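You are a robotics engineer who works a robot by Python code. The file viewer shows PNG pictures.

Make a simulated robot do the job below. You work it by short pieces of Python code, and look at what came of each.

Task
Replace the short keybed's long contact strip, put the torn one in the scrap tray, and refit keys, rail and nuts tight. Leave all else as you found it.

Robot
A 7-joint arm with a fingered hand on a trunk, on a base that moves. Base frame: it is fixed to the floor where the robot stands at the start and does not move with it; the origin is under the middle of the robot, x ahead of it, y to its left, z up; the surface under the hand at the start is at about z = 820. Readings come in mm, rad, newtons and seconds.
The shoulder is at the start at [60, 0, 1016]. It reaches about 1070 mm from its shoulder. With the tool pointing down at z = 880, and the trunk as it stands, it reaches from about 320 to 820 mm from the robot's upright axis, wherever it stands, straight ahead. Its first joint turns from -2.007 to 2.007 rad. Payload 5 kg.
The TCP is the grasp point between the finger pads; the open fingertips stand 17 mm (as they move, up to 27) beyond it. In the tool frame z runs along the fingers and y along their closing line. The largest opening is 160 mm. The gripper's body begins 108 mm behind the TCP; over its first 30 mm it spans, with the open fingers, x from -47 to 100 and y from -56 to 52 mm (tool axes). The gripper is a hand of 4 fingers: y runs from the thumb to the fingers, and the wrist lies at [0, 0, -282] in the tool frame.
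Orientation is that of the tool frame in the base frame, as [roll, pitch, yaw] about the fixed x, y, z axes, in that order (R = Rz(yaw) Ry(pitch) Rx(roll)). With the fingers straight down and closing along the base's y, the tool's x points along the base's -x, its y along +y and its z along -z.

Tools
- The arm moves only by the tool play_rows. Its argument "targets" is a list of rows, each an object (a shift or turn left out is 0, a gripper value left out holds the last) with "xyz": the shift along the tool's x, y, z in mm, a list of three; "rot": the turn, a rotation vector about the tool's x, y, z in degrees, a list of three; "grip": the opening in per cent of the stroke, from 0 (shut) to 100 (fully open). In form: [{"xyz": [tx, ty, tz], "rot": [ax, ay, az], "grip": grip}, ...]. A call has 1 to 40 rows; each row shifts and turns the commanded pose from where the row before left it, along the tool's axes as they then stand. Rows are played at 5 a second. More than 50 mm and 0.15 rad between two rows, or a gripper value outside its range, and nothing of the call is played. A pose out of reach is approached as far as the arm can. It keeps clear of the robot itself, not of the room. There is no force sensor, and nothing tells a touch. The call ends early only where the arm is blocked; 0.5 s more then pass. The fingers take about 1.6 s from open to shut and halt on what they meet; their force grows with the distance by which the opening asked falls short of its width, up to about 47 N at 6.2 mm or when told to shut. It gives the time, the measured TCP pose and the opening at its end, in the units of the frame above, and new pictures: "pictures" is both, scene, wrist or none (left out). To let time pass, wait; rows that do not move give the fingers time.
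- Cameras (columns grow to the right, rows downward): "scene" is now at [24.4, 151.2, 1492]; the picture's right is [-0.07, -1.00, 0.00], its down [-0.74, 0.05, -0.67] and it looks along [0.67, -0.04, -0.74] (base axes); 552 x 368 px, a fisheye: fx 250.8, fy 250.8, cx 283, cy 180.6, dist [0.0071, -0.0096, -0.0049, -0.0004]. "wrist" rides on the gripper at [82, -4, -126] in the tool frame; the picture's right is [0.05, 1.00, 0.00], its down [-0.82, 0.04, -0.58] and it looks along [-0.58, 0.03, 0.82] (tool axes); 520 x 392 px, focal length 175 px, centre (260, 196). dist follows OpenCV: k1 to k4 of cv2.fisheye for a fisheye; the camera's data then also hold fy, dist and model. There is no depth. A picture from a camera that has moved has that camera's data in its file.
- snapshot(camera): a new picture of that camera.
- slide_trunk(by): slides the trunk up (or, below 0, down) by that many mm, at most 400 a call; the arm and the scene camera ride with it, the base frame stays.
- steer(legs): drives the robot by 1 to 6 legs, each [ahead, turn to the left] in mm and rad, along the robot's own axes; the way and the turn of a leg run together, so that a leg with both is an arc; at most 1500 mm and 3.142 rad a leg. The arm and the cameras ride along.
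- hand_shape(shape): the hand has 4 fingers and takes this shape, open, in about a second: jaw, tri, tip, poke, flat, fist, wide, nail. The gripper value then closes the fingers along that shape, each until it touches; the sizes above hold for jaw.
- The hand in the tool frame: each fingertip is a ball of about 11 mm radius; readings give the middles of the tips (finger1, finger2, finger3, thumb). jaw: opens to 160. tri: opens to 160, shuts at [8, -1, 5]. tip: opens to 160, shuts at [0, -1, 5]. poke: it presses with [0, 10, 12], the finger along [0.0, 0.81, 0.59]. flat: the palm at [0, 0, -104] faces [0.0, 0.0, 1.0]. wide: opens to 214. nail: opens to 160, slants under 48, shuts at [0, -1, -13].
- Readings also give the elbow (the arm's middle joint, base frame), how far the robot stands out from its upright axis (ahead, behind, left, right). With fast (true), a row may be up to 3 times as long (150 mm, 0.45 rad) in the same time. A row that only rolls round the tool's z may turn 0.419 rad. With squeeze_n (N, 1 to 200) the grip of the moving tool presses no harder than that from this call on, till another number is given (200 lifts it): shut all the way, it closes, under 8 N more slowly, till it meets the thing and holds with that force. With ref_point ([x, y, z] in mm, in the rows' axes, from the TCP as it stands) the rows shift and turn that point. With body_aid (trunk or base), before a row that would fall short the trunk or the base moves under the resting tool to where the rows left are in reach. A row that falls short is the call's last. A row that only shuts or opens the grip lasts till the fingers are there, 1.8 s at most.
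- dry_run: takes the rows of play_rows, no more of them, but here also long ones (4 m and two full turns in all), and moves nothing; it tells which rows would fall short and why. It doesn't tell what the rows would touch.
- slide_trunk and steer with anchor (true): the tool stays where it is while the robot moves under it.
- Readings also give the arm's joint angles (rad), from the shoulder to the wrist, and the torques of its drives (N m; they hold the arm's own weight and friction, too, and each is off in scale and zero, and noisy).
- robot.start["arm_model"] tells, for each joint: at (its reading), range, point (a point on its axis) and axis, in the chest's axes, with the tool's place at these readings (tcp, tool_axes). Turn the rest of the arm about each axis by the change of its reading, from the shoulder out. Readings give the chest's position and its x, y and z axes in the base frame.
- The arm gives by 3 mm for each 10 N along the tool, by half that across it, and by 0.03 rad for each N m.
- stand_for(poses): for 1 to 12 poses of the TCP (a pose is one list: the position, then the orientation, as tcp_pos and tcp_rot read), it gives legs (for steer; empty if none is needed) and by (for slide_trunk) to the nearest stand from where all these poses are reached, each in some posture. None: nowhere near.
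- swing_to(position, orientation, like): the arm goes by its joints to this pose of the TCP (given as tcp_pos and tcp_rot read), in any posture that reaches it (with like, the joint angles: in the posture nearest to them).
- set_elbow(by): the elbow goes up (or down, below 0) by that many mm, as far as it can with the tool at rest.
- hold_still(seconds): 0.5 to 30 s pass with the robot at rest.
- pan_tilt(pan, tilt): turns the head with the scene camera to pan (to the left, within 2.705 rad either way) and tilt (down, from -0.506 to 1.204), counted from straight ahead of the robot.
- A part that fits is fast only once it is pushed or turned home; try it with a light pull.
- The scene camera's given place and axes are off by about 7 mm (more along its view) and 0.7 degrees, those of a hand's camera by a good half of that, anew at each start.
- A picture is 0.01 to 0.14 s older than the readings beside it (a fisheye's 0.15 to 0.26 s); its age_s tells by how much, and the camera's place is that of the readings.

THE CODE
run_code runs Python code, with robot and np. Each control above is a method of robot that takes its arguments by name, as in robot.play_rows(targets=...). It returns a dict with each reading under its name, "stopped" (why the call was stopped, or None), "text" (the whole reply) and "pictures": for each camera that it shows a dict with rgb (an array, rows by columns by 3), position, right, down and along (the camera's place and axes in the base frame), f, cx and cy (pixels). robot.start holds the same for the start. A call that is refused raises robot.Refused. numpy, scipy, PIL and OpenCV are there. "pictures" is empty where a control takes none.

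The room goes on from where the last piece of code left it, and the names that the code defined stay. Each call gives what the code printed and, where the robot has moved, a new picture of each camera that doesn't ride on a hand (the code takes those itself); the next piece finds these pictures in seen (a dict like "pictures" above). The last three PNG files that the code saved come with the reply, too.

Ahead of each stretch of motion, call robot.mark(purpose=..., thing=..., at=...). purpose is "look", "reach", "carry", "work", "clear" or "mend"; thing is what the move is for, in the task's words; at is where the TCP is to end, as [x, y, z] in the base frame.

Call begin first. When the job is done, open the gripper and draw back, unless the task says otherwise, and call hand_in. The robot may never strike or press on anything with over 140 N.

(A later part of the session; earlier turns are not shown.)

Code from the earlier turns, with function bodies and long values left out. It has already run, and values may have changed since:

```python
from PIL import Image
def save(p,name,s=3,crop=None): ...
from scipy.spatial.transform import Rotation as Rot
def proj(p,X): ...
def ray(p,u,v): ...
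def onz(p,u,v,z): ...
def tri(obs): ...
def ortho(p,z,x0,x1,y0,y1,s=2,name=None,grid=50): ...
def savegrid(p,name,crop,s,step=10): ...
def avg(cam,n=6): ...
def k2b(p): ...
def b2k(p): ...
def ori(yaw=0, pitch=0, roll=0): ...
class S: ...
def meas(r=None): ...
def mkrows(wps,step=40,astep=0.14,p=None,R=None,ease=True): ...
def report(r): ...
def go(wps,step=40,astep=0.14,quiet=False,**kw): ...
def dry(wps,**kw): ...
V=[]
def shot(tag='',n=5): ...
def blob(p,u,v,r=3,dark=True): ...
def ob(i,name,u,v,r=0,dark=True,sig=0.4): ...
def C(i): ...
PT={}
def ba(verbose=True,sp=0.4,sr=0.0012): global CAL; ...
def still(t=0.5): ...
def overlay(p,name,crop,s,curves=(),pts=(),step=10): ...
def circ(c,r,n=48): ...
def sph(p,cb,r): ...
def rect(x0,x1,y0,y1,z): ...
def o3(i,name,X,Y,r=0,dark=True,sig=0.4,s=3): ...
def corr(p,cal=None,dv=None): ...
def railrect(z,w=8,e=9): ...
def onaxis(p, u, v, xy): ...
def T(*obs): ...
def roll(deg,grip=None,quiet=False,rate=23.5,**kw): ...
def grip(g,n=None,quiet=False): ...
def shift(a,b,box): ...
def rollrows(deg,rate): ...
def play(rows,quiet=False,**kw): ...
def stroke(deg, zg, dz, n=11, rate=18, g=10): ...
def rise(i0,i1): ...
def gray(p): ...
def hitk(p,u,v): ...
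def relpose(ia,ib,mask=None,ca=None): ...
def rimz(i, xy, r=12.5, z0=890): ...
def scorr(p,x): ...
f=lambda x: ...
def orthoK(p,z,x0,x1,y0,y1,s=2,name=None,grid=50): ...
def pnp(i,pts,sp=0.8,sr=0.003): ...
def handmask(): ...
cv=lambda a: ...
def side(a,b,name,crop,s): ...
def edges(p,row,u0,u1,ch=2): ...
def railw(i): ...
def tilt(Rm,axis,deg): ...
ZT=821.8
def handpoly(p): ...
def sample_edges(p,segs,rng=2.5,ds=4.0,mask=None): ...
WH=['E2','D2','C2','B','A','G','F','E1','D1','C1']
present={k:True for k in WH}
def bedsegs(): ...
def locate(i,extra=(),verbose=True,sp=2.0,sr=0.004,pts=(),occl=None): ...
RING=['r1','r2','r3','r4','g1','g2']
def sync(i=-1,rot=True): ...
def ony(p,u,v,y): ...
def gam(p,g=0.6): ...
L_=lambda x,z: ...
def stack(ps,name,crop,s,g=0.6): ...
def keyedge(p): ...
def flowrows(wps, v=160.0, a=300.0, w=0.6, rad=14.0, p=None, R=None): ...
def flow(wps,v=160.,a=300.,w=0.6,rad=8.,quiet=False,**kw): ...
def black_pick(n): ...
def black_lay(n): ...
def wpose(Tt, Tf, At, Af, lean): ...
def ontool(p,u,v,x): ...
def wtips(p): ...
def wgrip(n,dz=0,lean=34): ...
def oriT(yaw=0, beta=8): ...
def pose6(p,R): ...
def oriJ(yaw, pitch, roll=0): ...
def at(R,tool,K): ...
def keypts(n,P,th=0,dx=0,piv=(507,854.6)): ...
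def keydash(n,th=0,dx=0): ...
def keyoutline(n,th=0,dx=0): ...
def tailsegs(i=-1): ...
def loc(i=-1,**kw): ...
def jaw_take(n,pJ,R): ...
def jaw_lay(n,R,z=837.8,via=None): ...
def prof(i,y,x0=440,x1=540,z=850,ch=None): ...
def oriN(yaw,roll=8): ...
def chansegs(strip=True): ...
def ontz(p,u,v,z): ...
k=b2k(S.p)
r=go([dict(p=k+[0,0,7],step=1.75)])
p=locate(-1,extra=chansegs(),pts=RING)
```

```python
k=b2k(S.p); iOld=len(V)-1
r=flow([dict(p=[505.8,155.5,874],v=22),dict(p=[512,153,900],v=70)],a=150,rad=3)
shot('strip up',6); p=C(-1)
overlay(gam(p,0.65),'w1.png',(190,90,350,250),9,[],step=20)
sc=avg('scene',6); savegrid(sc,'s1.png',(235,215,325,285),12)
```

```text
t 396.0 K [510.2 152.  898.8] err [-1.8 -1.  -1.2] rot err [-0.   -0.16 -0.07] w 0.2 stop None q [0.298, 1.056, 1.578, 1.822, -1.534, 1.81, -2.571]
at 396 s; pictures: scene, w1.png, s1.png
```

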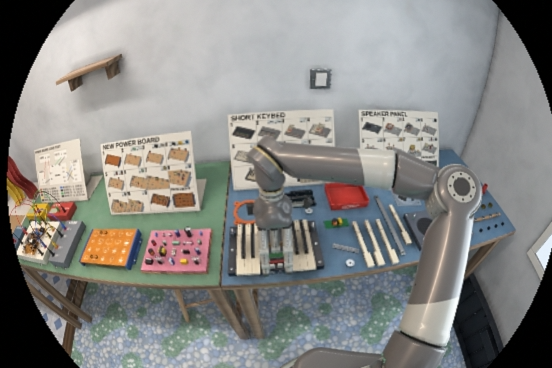

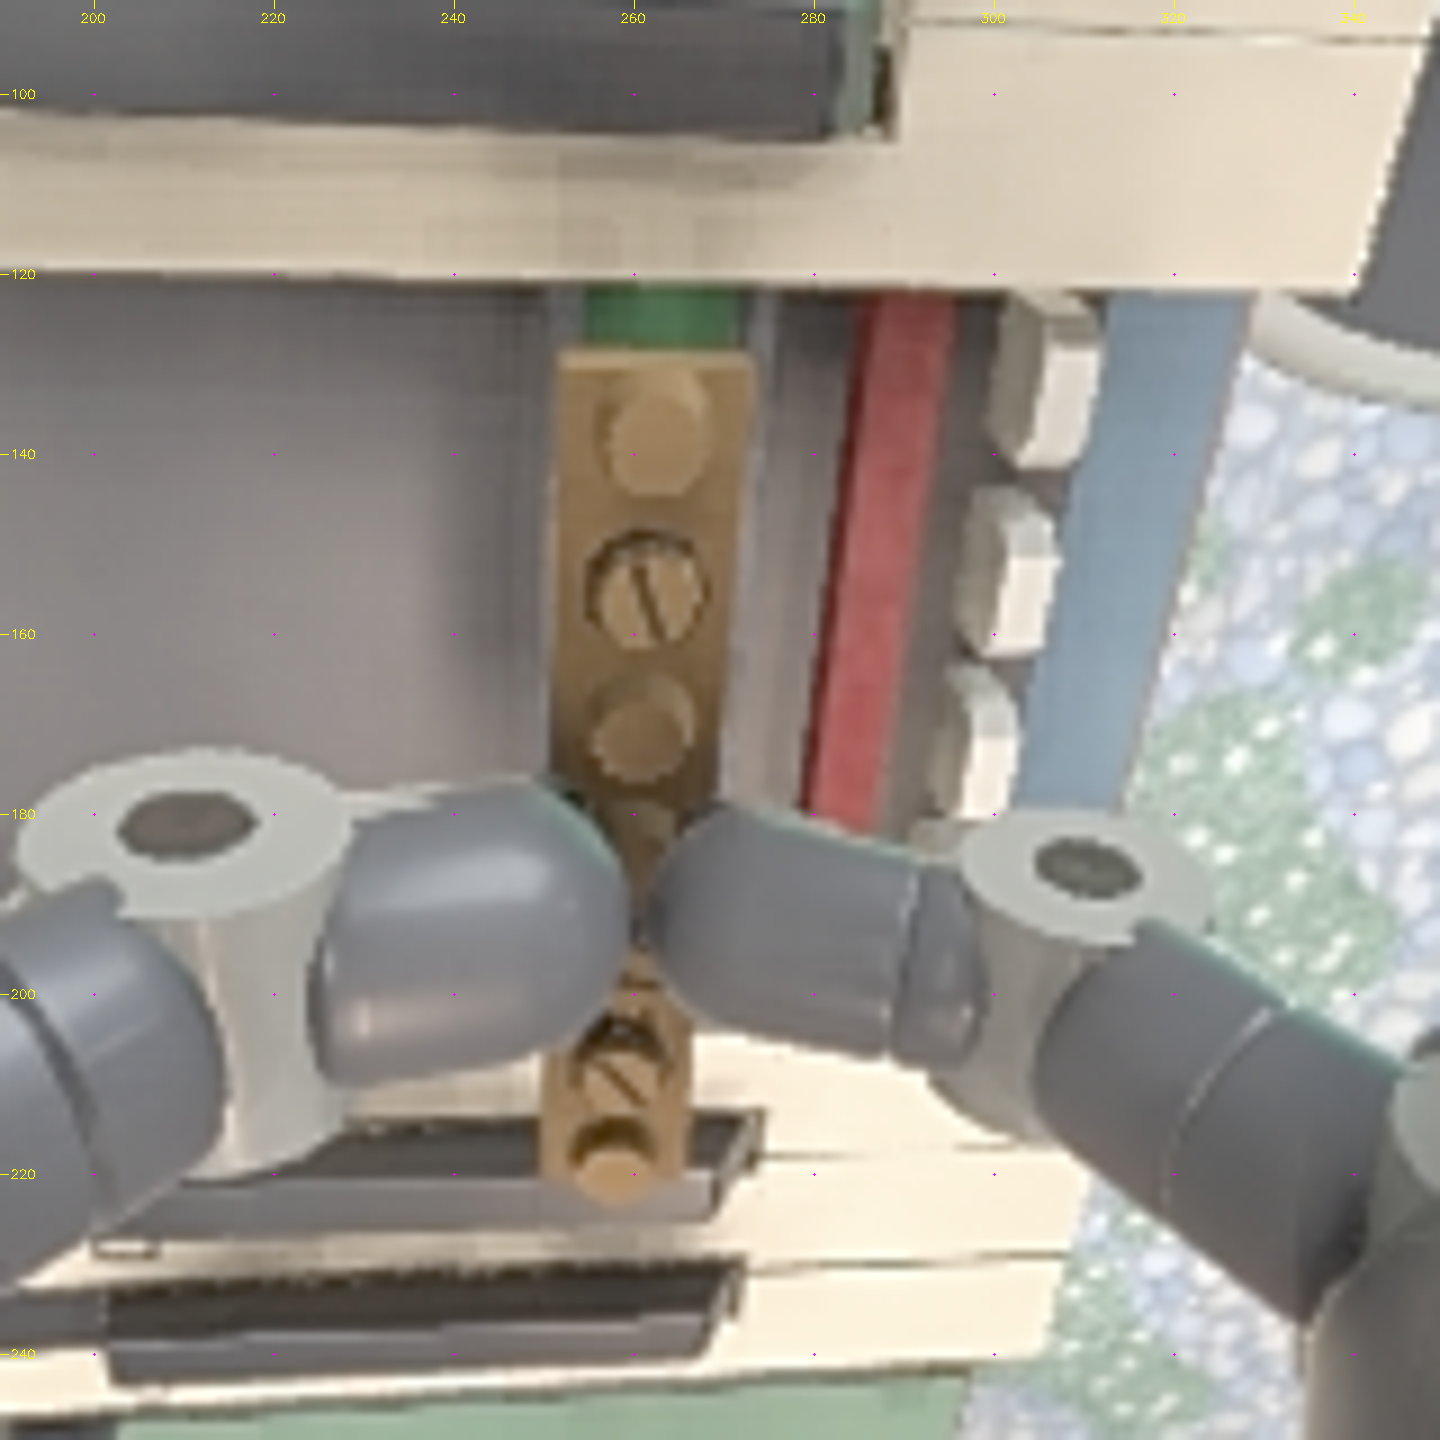

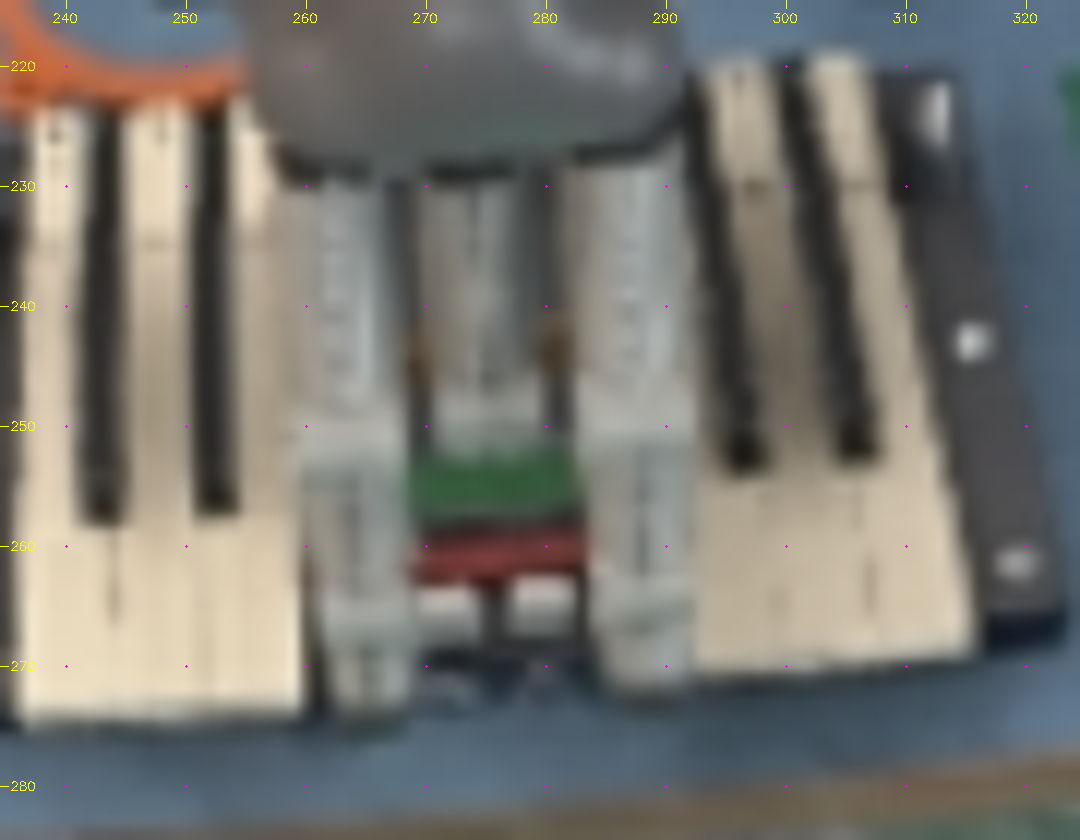

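```python
RT=oriN(0,6.5)
robot.mark(purpose='carry',thing='torn contact strip',at=list(k2b([757,-140,830])))
r=flow([dict(p=[560,110,915],R=oriN(75,6.5)),dict(p=[757,-140,905],R=RT),dict(p=[757,-140,875],v=70)],v=200,a=250,w=0.6)
shot('over tray',6); p=C(-1)
overlay(gam(p,0.8),'w1.png',(60,0,500,300),3,[rect(697,822,-233,-70,850),rect(703,815,-226,-77,824)],step=20)
```

```text
t 401.7 K [ 756.4 -141.4  875.5] err [-0.6 -1.4  0.5] rot err [ 0.12 -0.29  0.26] w 0.2 stop None q [0.337, 1.206, 1.279, 0.96, -1.583, 1.85, -1.948]
at 402 s; pictures: scene, w1.png
```

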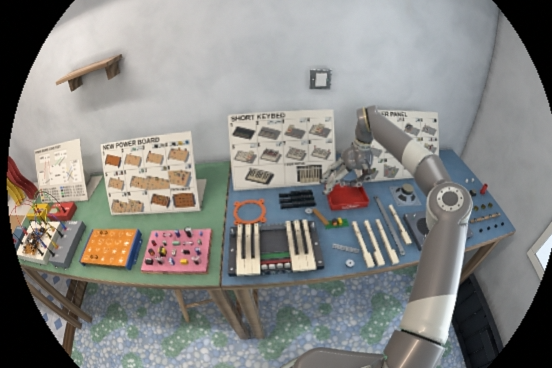

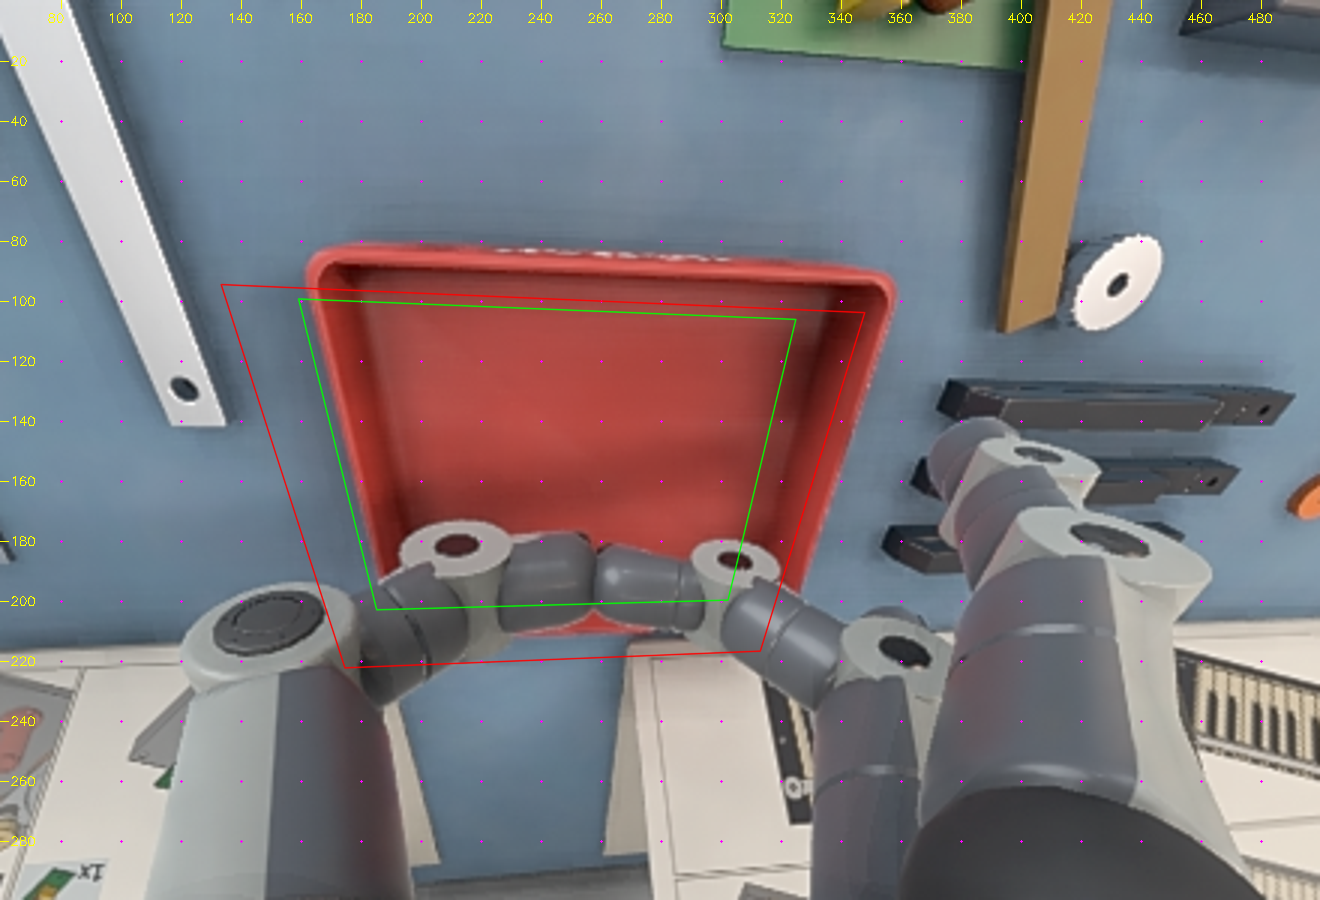

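```python
print(S.last['fingertips'])
p=C(-1); orthoK(gam(p,0.8),ZT+5,600,800,-120,80,s=6,name='w1.png',grid=10)
sc=avg('scene',10); savegrid(sc,'s1.png',(285,185,365,255),14)
savegrid(gam(p,0.8),'w2.png',(340,0,480,140),8)
```

```text
[[30.1, 95.2, 4.4], [0.5, 4.7, -15.1], [-30.6, 95.5, 4.2], [0.5, -11.8, -14.3]]
at 402 s; pictures: w1.png, s1.png, w2.png
```

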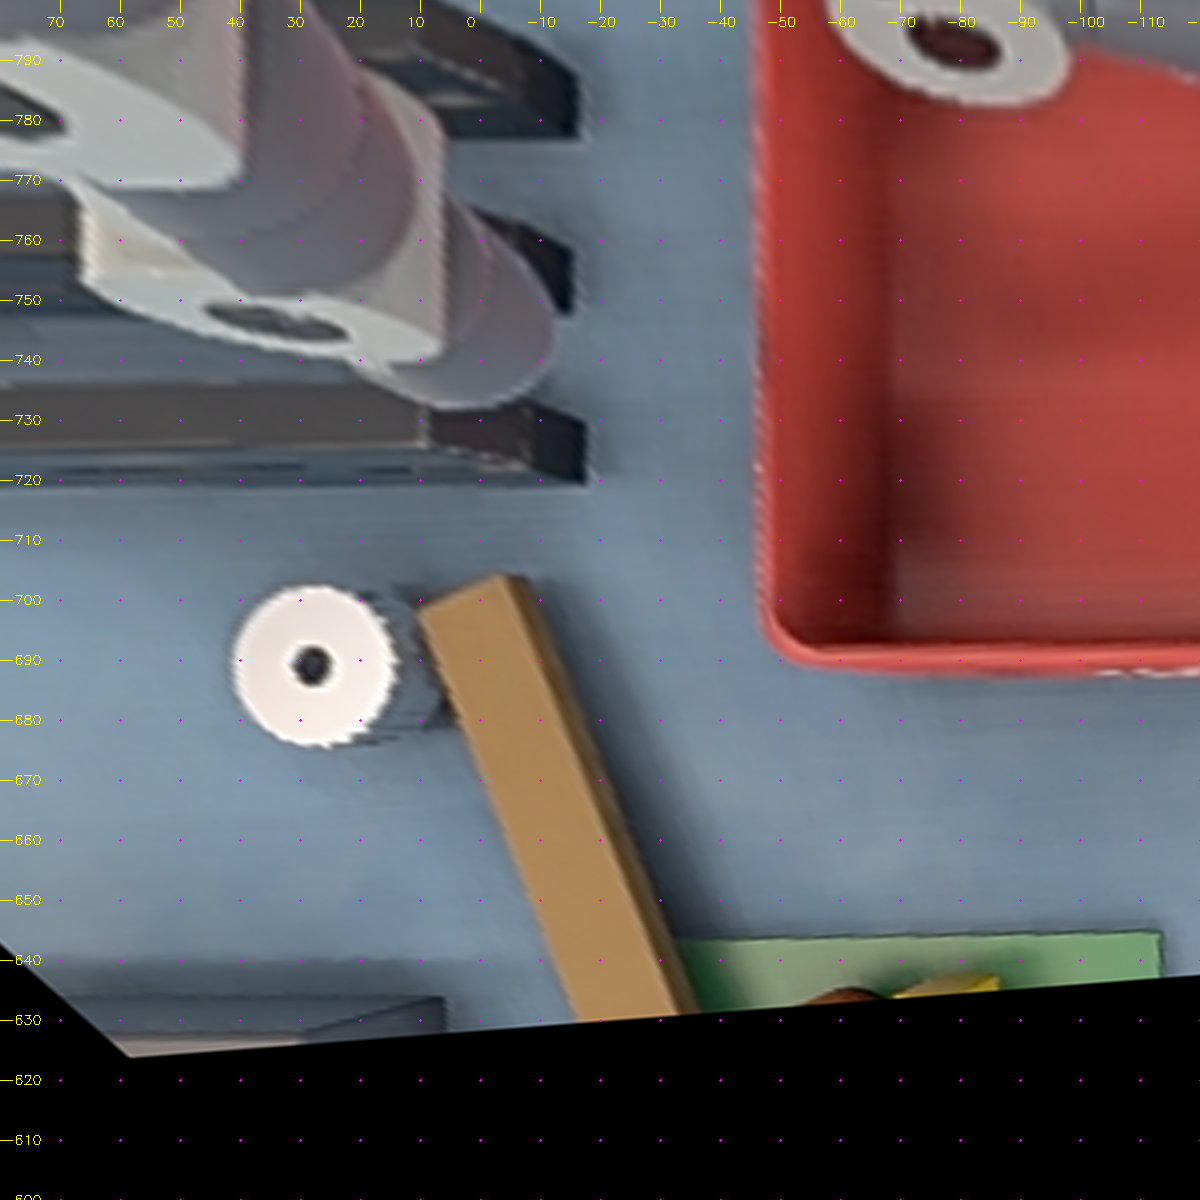

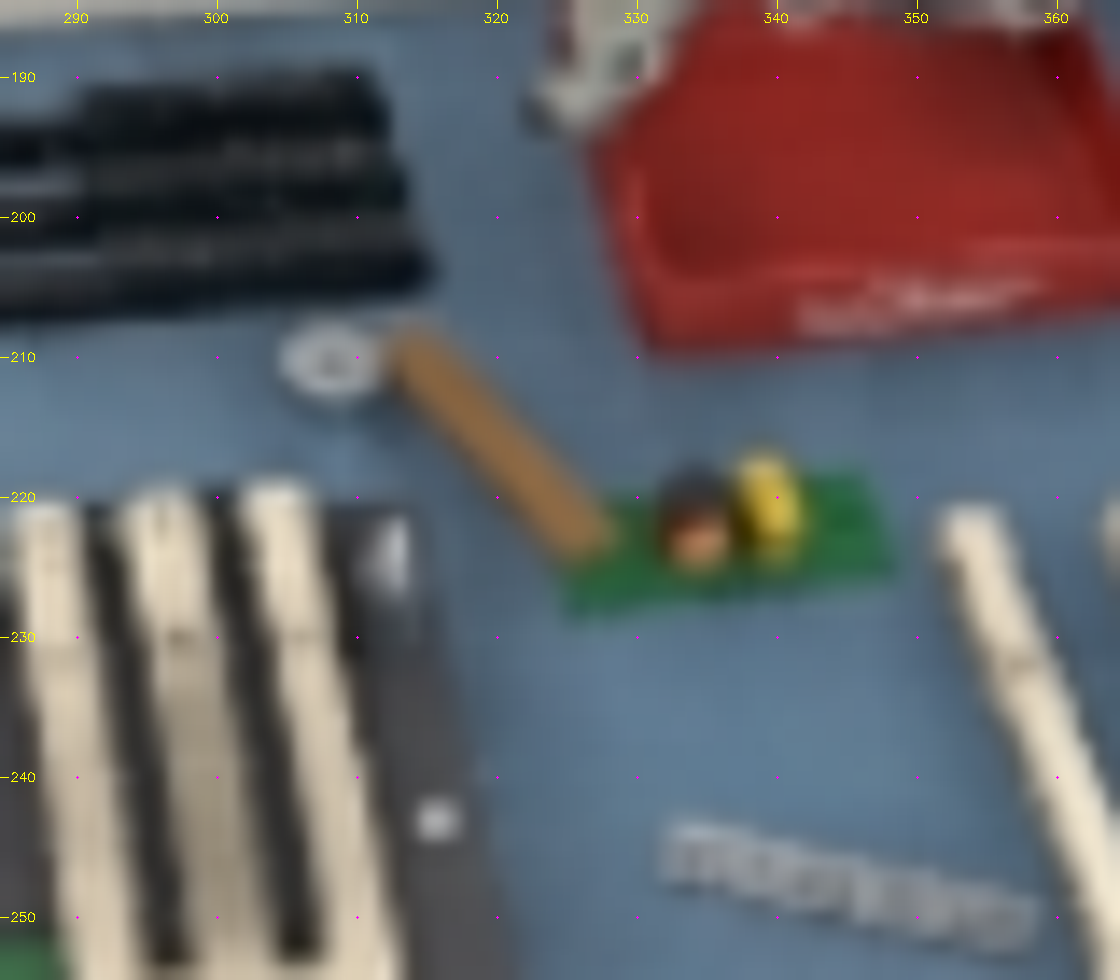

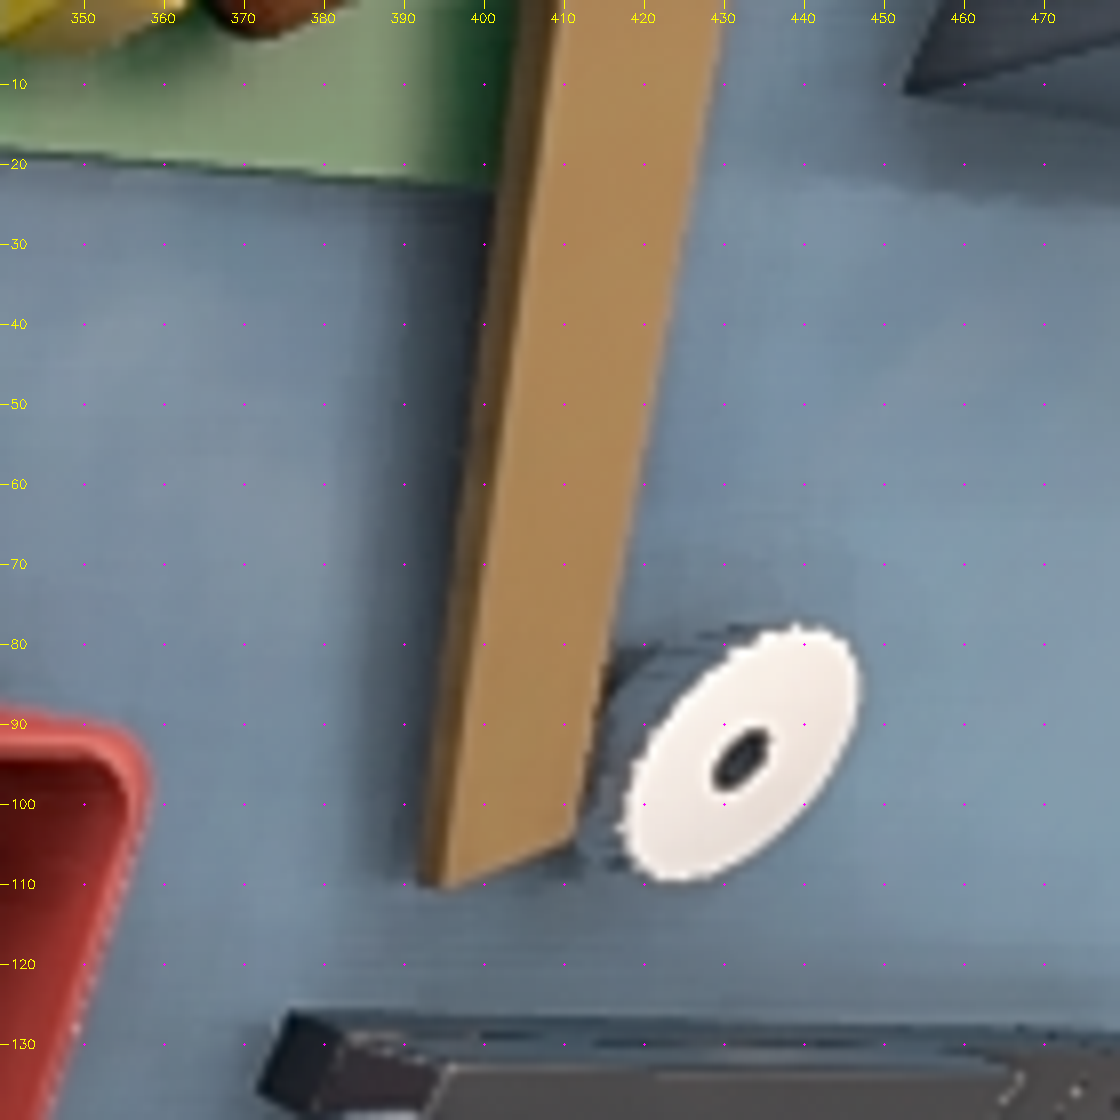

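```python
p=C(-1)
A_=[b2k(onz(p,u,v,831)) for u,v in ((395.3,110.3),(411.3,104.2))]; B_=[b2k(onz(p,u,v,832.3)) for u,v in ((409,0),(430,0))]
a=np.mean(A_,0); b=np.mean(B_,0); d=(a-b)[:2]/np.linalg.norm((a-b)[:2]); cen=a[:2]-44*d; ang=np.degrees(np.arctan2(d[1],d[0])); print(A_,B_,cen,ang)
RO=ori(ang-180)@Rot.from_euler('x',-2,degrees=True).as_matrix()@Rot.from_euler('y',1.0,degrees=True).as_matrix()
pO=np.array([*cen,838.6]); print([(pO+b2k(RO@np.array(t))).round(1) for t in ([30,23,6.2],[0,23,6.2],[-30,23,6.2],[0,-25,3.6])])
robot.mark(purpose='mend',thing='torn contact strip',at=list(k2b(pO)))
wps=[dict(p=[740,-120,915],R=oriN(-20,5),v=120),dict(p=[700,-70,925],R=ori(-90)),dict(p=pO+[0,0,75],R=RO)]
dry(wps+[dict(p=pO),dict(p=pO+[0,0,60]),dict(p=[750,-140,890],R=ori(-180)),dict(p=[750,-140,841])],step=200,astep=0.5)
r=flow(wps,v=160,a=300,w=0.74)
r=robot.hand_shape(shape='jaw'); S.last=r
r=flow([dict(p=pO+[0,0,45],g=17,v=22),dict(p=pO+[0,0,20],v=50)],a=150,rad=0); print(r['fingertips'])
shot('old pre',6); p=C(-1)
cur=[sph(p,p['tp']+p['tR']@t,r_) for t,r_ in zip(p['tips'],(9.7,9.7,9.7,11.8))]
n_=np.array([-d[1],d[0]]); box=np.array([[*(cen+s1*44*d+s2*8.1*n_),831.8-0.8*s1] for s1,s2 in ((1,1),(1,-1),(-1,-1),(-1,1),(1,1))])
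overlay(gam(p,0.8),'w1.png',(160,80,380,260),7,[box],step=20)
```

```text
[array([703.38,  -7.22, 831.  ]), array([697.56,   6.7 , 831.  ])] [array([632.59, -37.21, 832.3 ]), array([631.34, -21.01, 832.3 ])] [659.92 -17.34] 22.835263464498563
[array([696.7, -27. , 833.7]), array([669. , -38.7, 833.2]), array([641.4, -50.3, 832.7]), array([650.3,   5.6, 834.1])]
11 every row is in reach
fingertips at the last pose, as now bent (base frame): [[813.0, 45.0, 837.0], [753.0, 119.0, 857.0], [756.0, 25.0, 837.0], [748.0, 135.0, 856.0]]
t 406.7 K [658.1 -16.6 915. ] err [-1.8  0.7  1.4] rot err [ 0.1  -0.18 -0.07] w 0.2 stop None q [0.445, 1.079, 1.491, 1.525, -1.688, 1.827, 1.299]
t 410.5 K [658.6 -18.1 858.7] err [-1.3 -0.7  0.1] rot err [-0.01 -0.23 -0.07] w 29.2 stop None q [0.445, 1.152, 1.449, 1.576, -1.726, 1.744, 1.372]
[[29.7, 23.7, 6.0], [0.1, 22.9, 6.1], [-30.0, 23.1, 6.1], [-0.5, -27.9, 4.6]]
at 410 s; pictures: scene, w1.png
```

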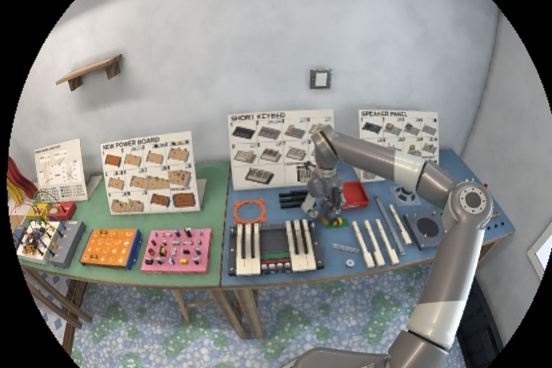

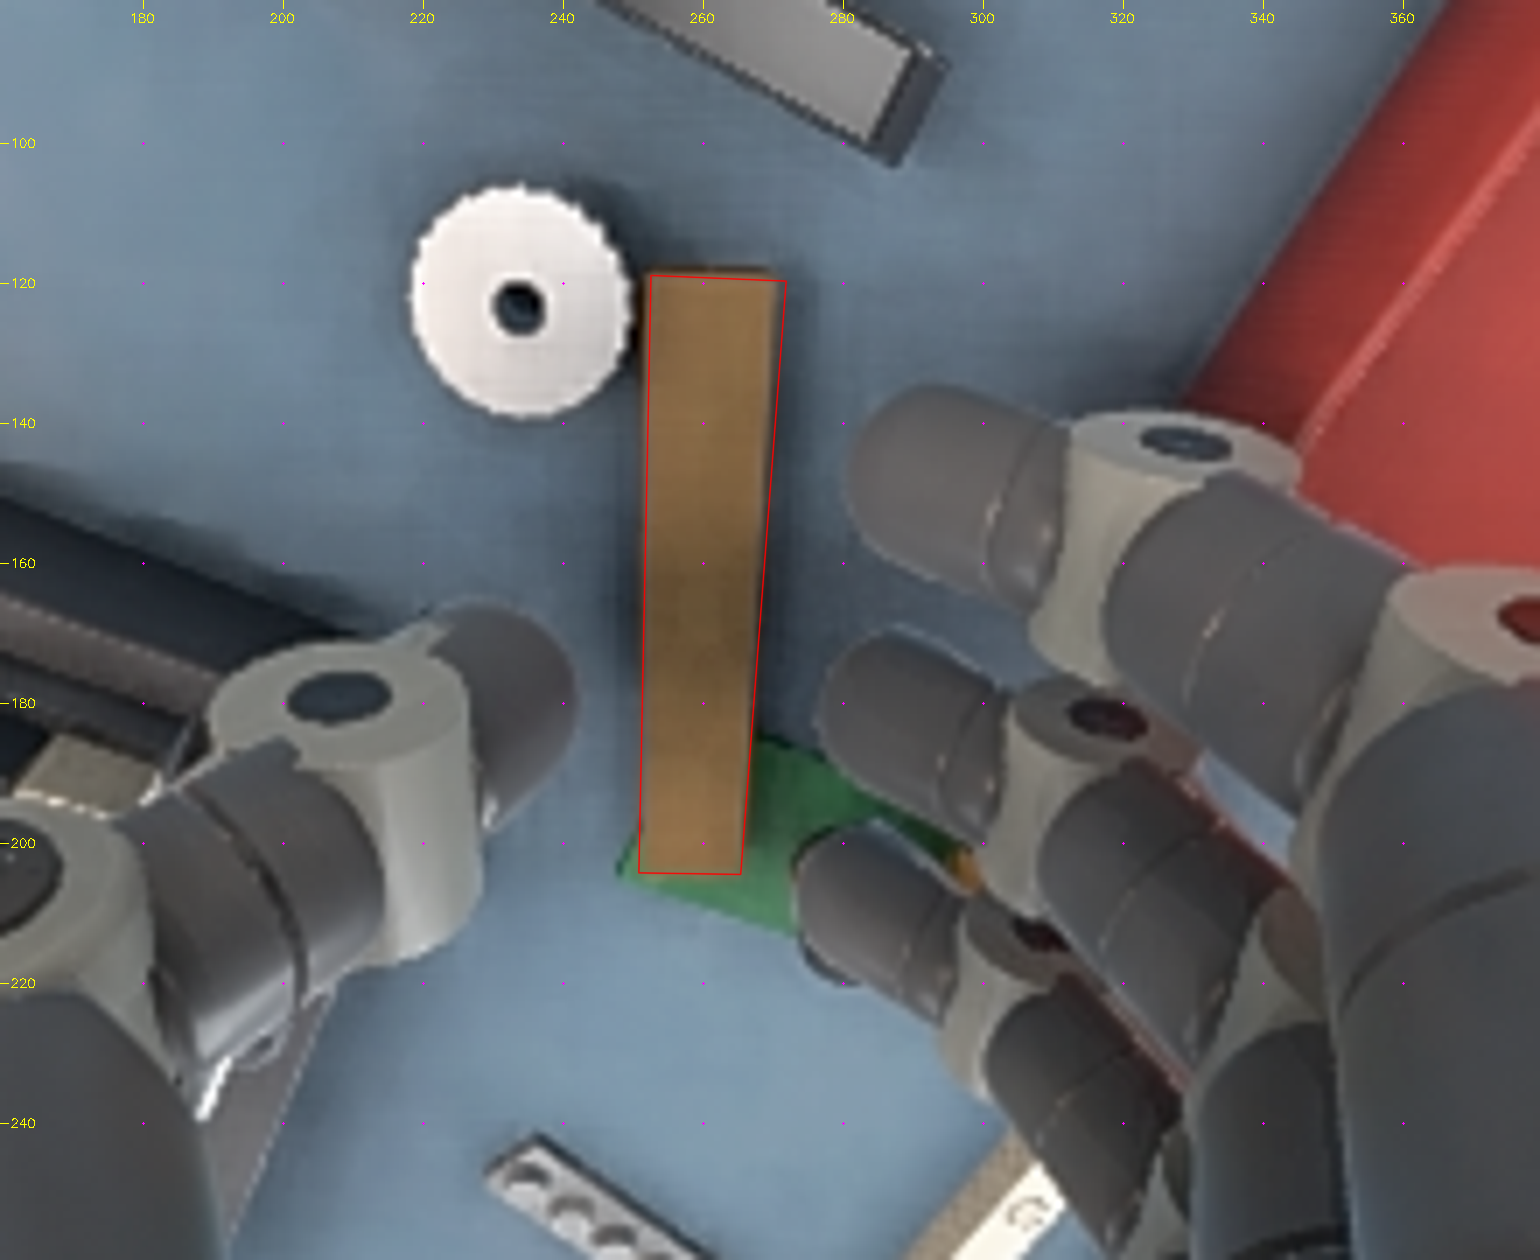

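```python
pO=np.array([*(cen+4*d+0.7*n_),838.4])
r=flow([dict(p=pO+(b2k(S.p)-b2k(meas()[0]))*[0.5,0.5,0],g=14)],v=30,a=120)
shot('old open',4)
r=play([{'grip':0}]+[{}]*3,squeeze_n=12); print(r['fingertips'])
shot('old grip',4)
k=b2k(S.p); r=go([dict(p=k+[0,0,10],step=2.5)]); print(r['fingertips'])
shot('old up',4)
ims=[np.array(Image.fromarray(gam(q,0.8)['rgb']).crop((210,105,300,235)).resize((90*6,130*6),Image.BICUBIC)) for q in V[-3:]]
Image.fromarray(np.hstack(ims)).save('w1.png')
```

```text
t 411.8 K [662.7 -15.3 841.1] err [-1.2 -0.5  2.7] rot err [ 0.07 -0.13  0.1 ] w 22.4 stop None q [0.428, 1.173, 1.422, 1.571, -1.735, 1.716, 1.389]
t 413.3 K [663.  -15.5 841.4] err [-1.  -0.7  3. ] rot err [ 0.07 -0.13  0.1 ] w 10.4 stop None q [0.428, 1.171, 1.422, 1.571, -1.735, 1.716, 1.389]
[[30.2, 14.5, 5.0], [0.6, 15.1, 7.3], [-29.6, 15.9, 6.5], [0.7, -18.0, 4.2]]
t 414.6 K [663.  -16.3 849. ] err [-1.  -1.6  0.6] rot err [ 0.17 -0.21  0.16] w 0.0 stop None q [0.435, 1.161, 1.429, 1.571, -1.723, 1.721, 1.382]
[[30.0, 10.8, 5.8], [0.2, 9.3, 7.3], [-29.5, 11.5, 7.1], [-0.1, -13.1, 4.1]]
at 415 s; pictures: scene, w1.png
```

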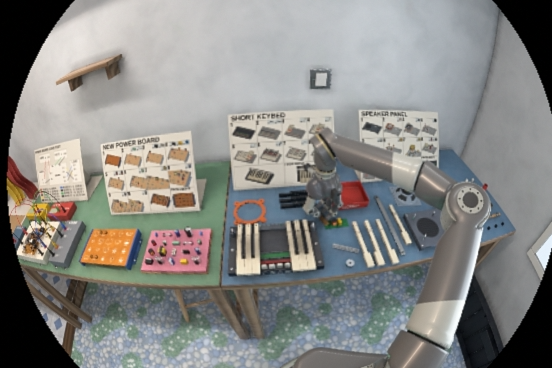

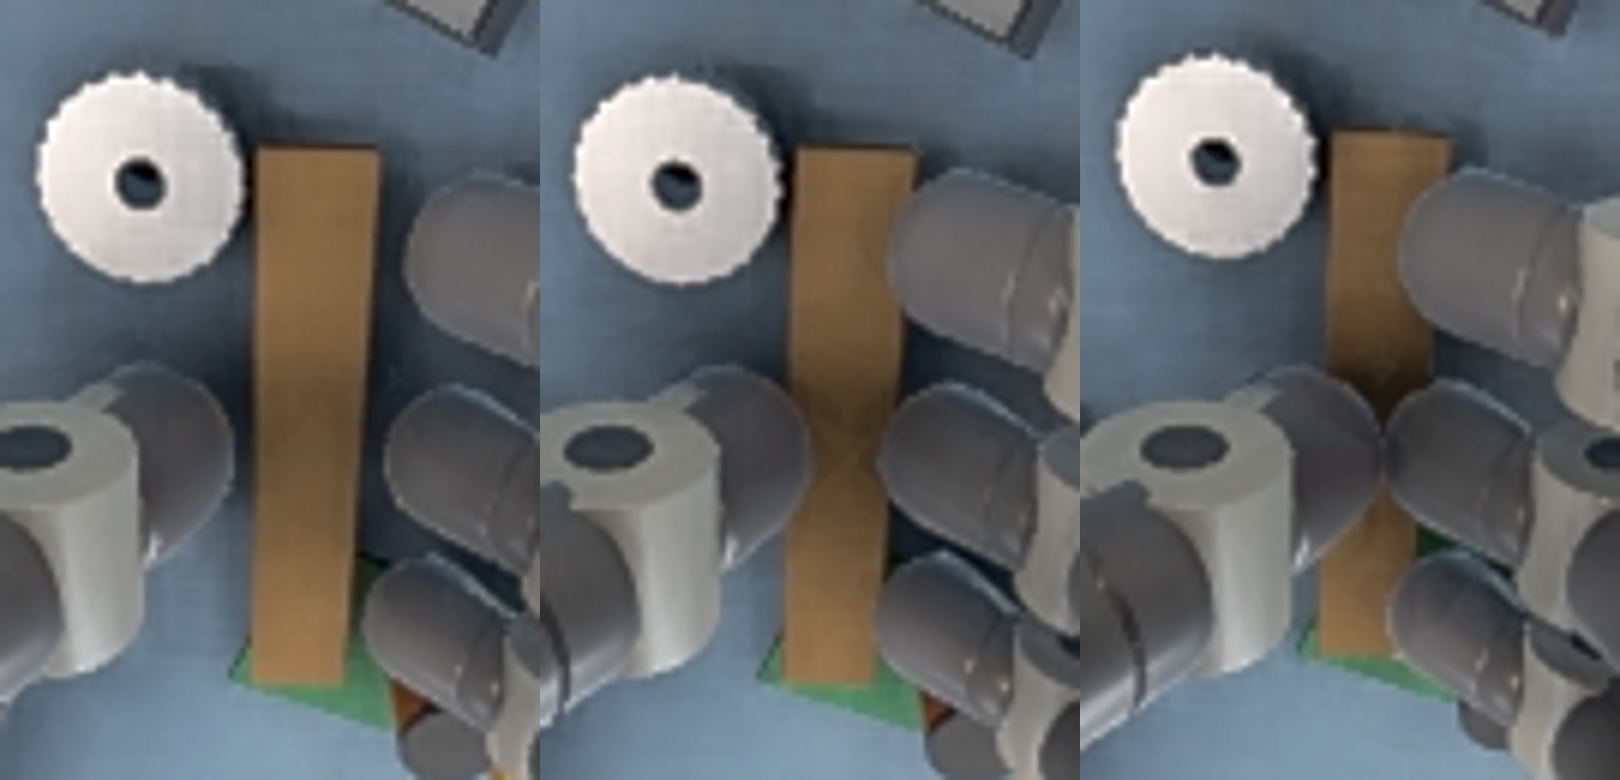

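```python
for i in (-4,-3,-2,-1):
    p=locate(i,pts=RING)
    print('   ',V[i]['tips'].tolist())
p=C(-3)
overlay(gam(p,0.7),'w1.png',(0,0,520,320),3,[keyoutline(n) for n in WH if present[n]]+[rect(453,632,11,300,844.7),circ([689,19.5,835],12.5)],pts=[b2k(PT[n]) for n in RING],step=40)
print(S.last['joint torques'])
```

```text
old pre 2 1 res 0.06 tcp [658.09 -18.18 858.84] d [-0.56 -0.12  0.14] [-0.03  0.01 -0.03]
    [[29.7, 23.7, 6.0], [0.1, 22.9, 6.1], [-30.0, 23.1, 6.1], [-0.5, -27.9, 4.6]]
old open 6 1 res 0.01 tcp [662.58 -14.96 841.08] d [-0.15  0.34 -0.02] [-0.06  0.03 -0.1 ]
    [[30.1, 21.4, 6.6], [-0.2, 21.5, 6.8], [-29.7, 21.4, 6.5], [-0.7, -22.4, 3.7]]
old grip 5 0 res 0.1 tcp [663.28 -15.44 841.13] d [ 0.3   0.05 -0.27] [-0.01  0.01 -0.02]
    [[30.2, 14.5, 5.0], [0.6, 15.1, 7.3], [-29.6, 15.9, 6.5], [0.7, -18.0, 4.2]]
old up 9 0 res 0.01 tcp [663.14 -15.87 849.14] d [0.14 0.48 0.14] [-0.    0.01 -0.02]
    [[30.0, 10.8, 5.8], [0.2, 9.3, 7.3], [-29.5, 11.5, 7.1], [-0.1, -13.1, 4.1]]
[-1.2, -26.28, 8.63, -2.06, -0.29, -0.18, 0.19]
at 415 s; pictures: w1.png
```

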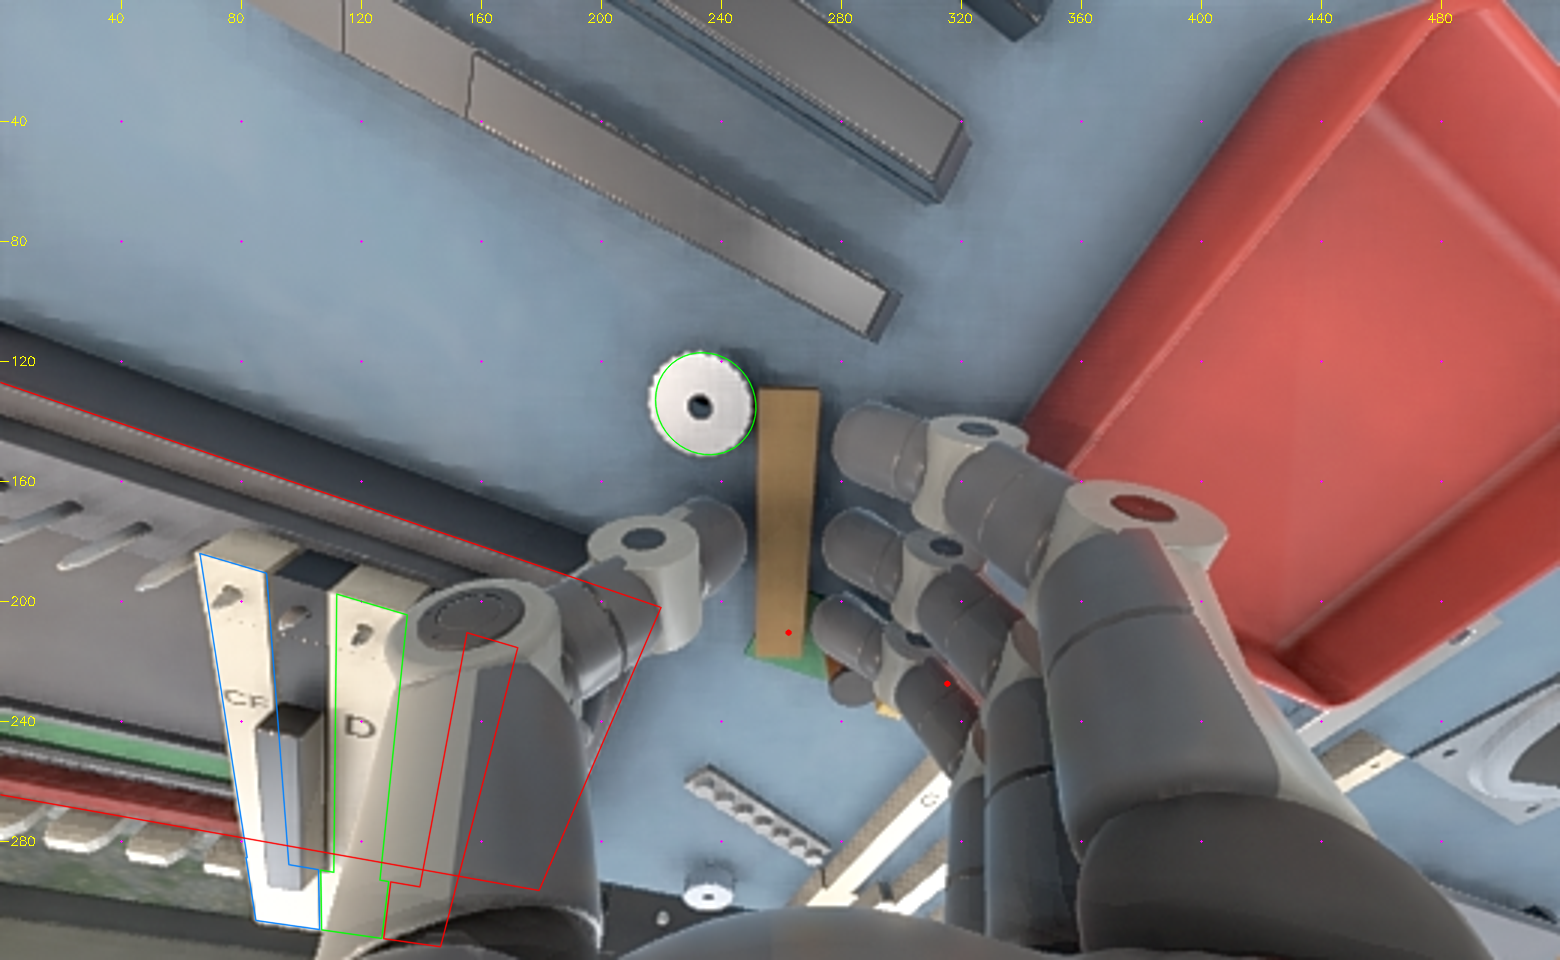

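```python
RO2=ori(ang-180)@Rot.from_euler('x',-2.8,degrees=True).as_matrix()@Rot.from_euler('y',0.0,degrees=True).as_matrix()
k=b2k(S.p)
r=play([{'grip':15}])
r=go([dict(p=[k[0],k[1],836.6],R=RO2,step=3)])
shot('old open',4); p=C(-1)
print([b2k(p['tp']+p['tR']@t).round(1) for t in p['tips']],r['joint torques'])
```

```text
t 415.6 K [663.  -16.3 848.9] err [-1.  -1.6  0.5] rot err [ 0.15 -0.16  0.04] w 23.5 stop None q [0.433, 1.161, 1.429, 1.571, -1.723, 1.721, 1.382]
t 416.7 K [662.5 -14.9 840.8] err [-1.5 -0.1  4.2] rot err [ 0.16 -0.05  0.08] w 24.0 stop None q [0.414, 1.171, 1.415, 1.56, -1.745, 1.738, 1.382]
[array([698.4, -23.9, 835.7]), array([671.1, -34.8, 834.8]), array([643.7, -46.9, 835.7]), array([653.2,   6.4, 836.4])] [-1.21, -24.24, 6.73, -1.27, 0.27, -0.04, 0.25]
at 417 s; pictures: scene
```

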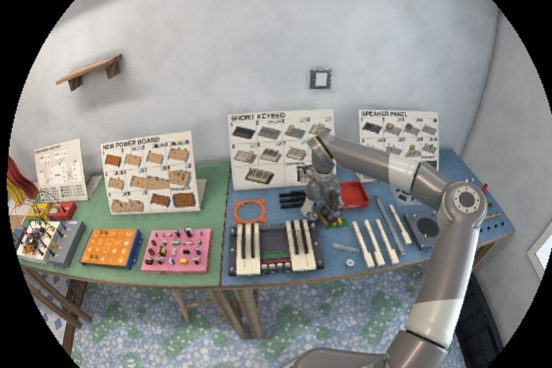

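```python
RO=oriN(-168,8); pO=np.array([663.5,-15.3,826.0])+b2k(RO@np.array([0,1.2,0]))*[1,1,0]
robot.mark(purpose='mend',thing='torn contact strip',at=list(k2b(pO)))
k=b2k(S.p)
r=flow([dict(p=[k[0],k[1],865],v=80),dict(p=[*pO[:2],898],R=RO)],v=110,a=300)
r=robot.hand_shape(shape='nail'); S.last=r
r=flow([dict(p=[*pO[:2],878],g=11,v=12),dict(p=[*pO[:2],842],v=35)],a=150,rad=0); print(r['fingertips'])
shot('old pre',6); p=C(-1)
overlay(gam(p,0.8),'w1.png',(140,60,420,260),5,[box],step=20)
```

```text
t 418.3 K [663.1 -18.7 899.6] err [-0.7 -2.3  1.6] rot err [ 0.43 -0.09 -0.26] w 24.5 stop None q [0.375, 1.056, 1.417, 1.517, -1.747, 1.85, 1.511]
t 422.7 K [663.3 -17.9 844.1] err [-0.5 -1.5  2.1] rot err [-0.11 -0.32 -0.15] w 18.3 stop None q [0.374, 1.136, 1.382, 1.573, -1.803, 1.773, 1.599]
[[30.5, 125.4, -15.9], [-0.2, 20.4, -11.9], [-29.9, 125.4, -15.3], [0.2, -21.8, -13.1]]
at 423 s; pictures: scene, w1.png
```

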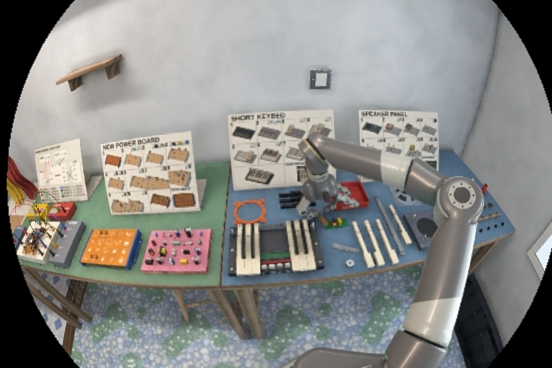

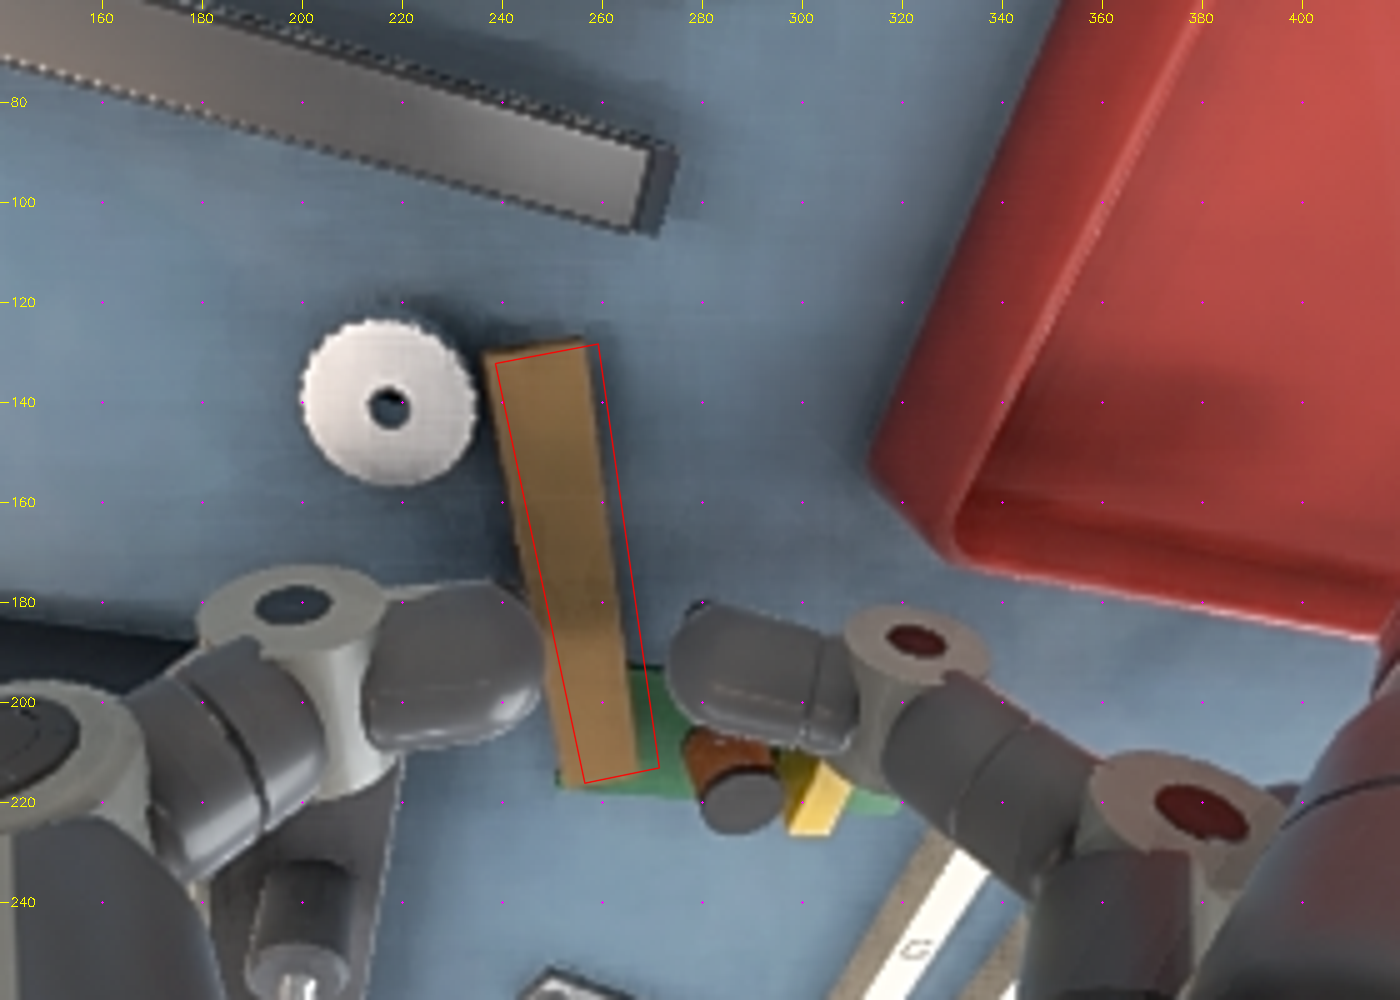

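```python
a=np.mean([b2k(onz(p,u,v,831)) for u,v in ((236.5,130),(257,127.8))],0); b=np.mean([b2k(onz(p,u,v,832)) for u,v in ((252.3,217),(267.3,214))],0)
cen=(a+b)[:2]/2; print(a,b,cen,np.degrees(np.arctan2(*(a-b)[1::-1])))
d=(a-b)[:2]/np.linalg.norm((a-b)[:2])
pO=np.array([*(cen+2.5*d),826.0])+b2k(RO@np.array([0,1.2,0]))*[1,1,0]; print(pO)
sync(-1,rot=False)
r=flow([dict(p=pO+[0,0,8],v=30),dict(p=pO,v=15)],a=120,rad=1)
shot('old open',4); print(r['fingertips'])
Image.fromarray(np.array(Image.fromarray(gam(V[-1],0.8)['rgb']).crop((170,110,370,250)).resize((1400,980),Image.BICUBIC))).save('w1.png')
```

```text
[701.06   1.45 831.  ] [616.94 -30.66 832.  ] [659.   -14.61] 20.889384218813703
[661.58 -14.88 826.  ]
t 424.2 K [660.8 -14.9 825.9] err [-0.7 -0.  -0.1] rot err [-0.11 -0.32 -0.15] w 18.3 stop None q [0.367, 1.157, 1.365, 1.588, -1.813, 1.745, 1.634]
[[30.5, 125.4, -15.9], [-0.2, 20.4, -11.9], [-29.9, 125.4, -15.3], [0.2, -21.8, -13.1]]
at 424 s; pictures: scene, w1.png
```

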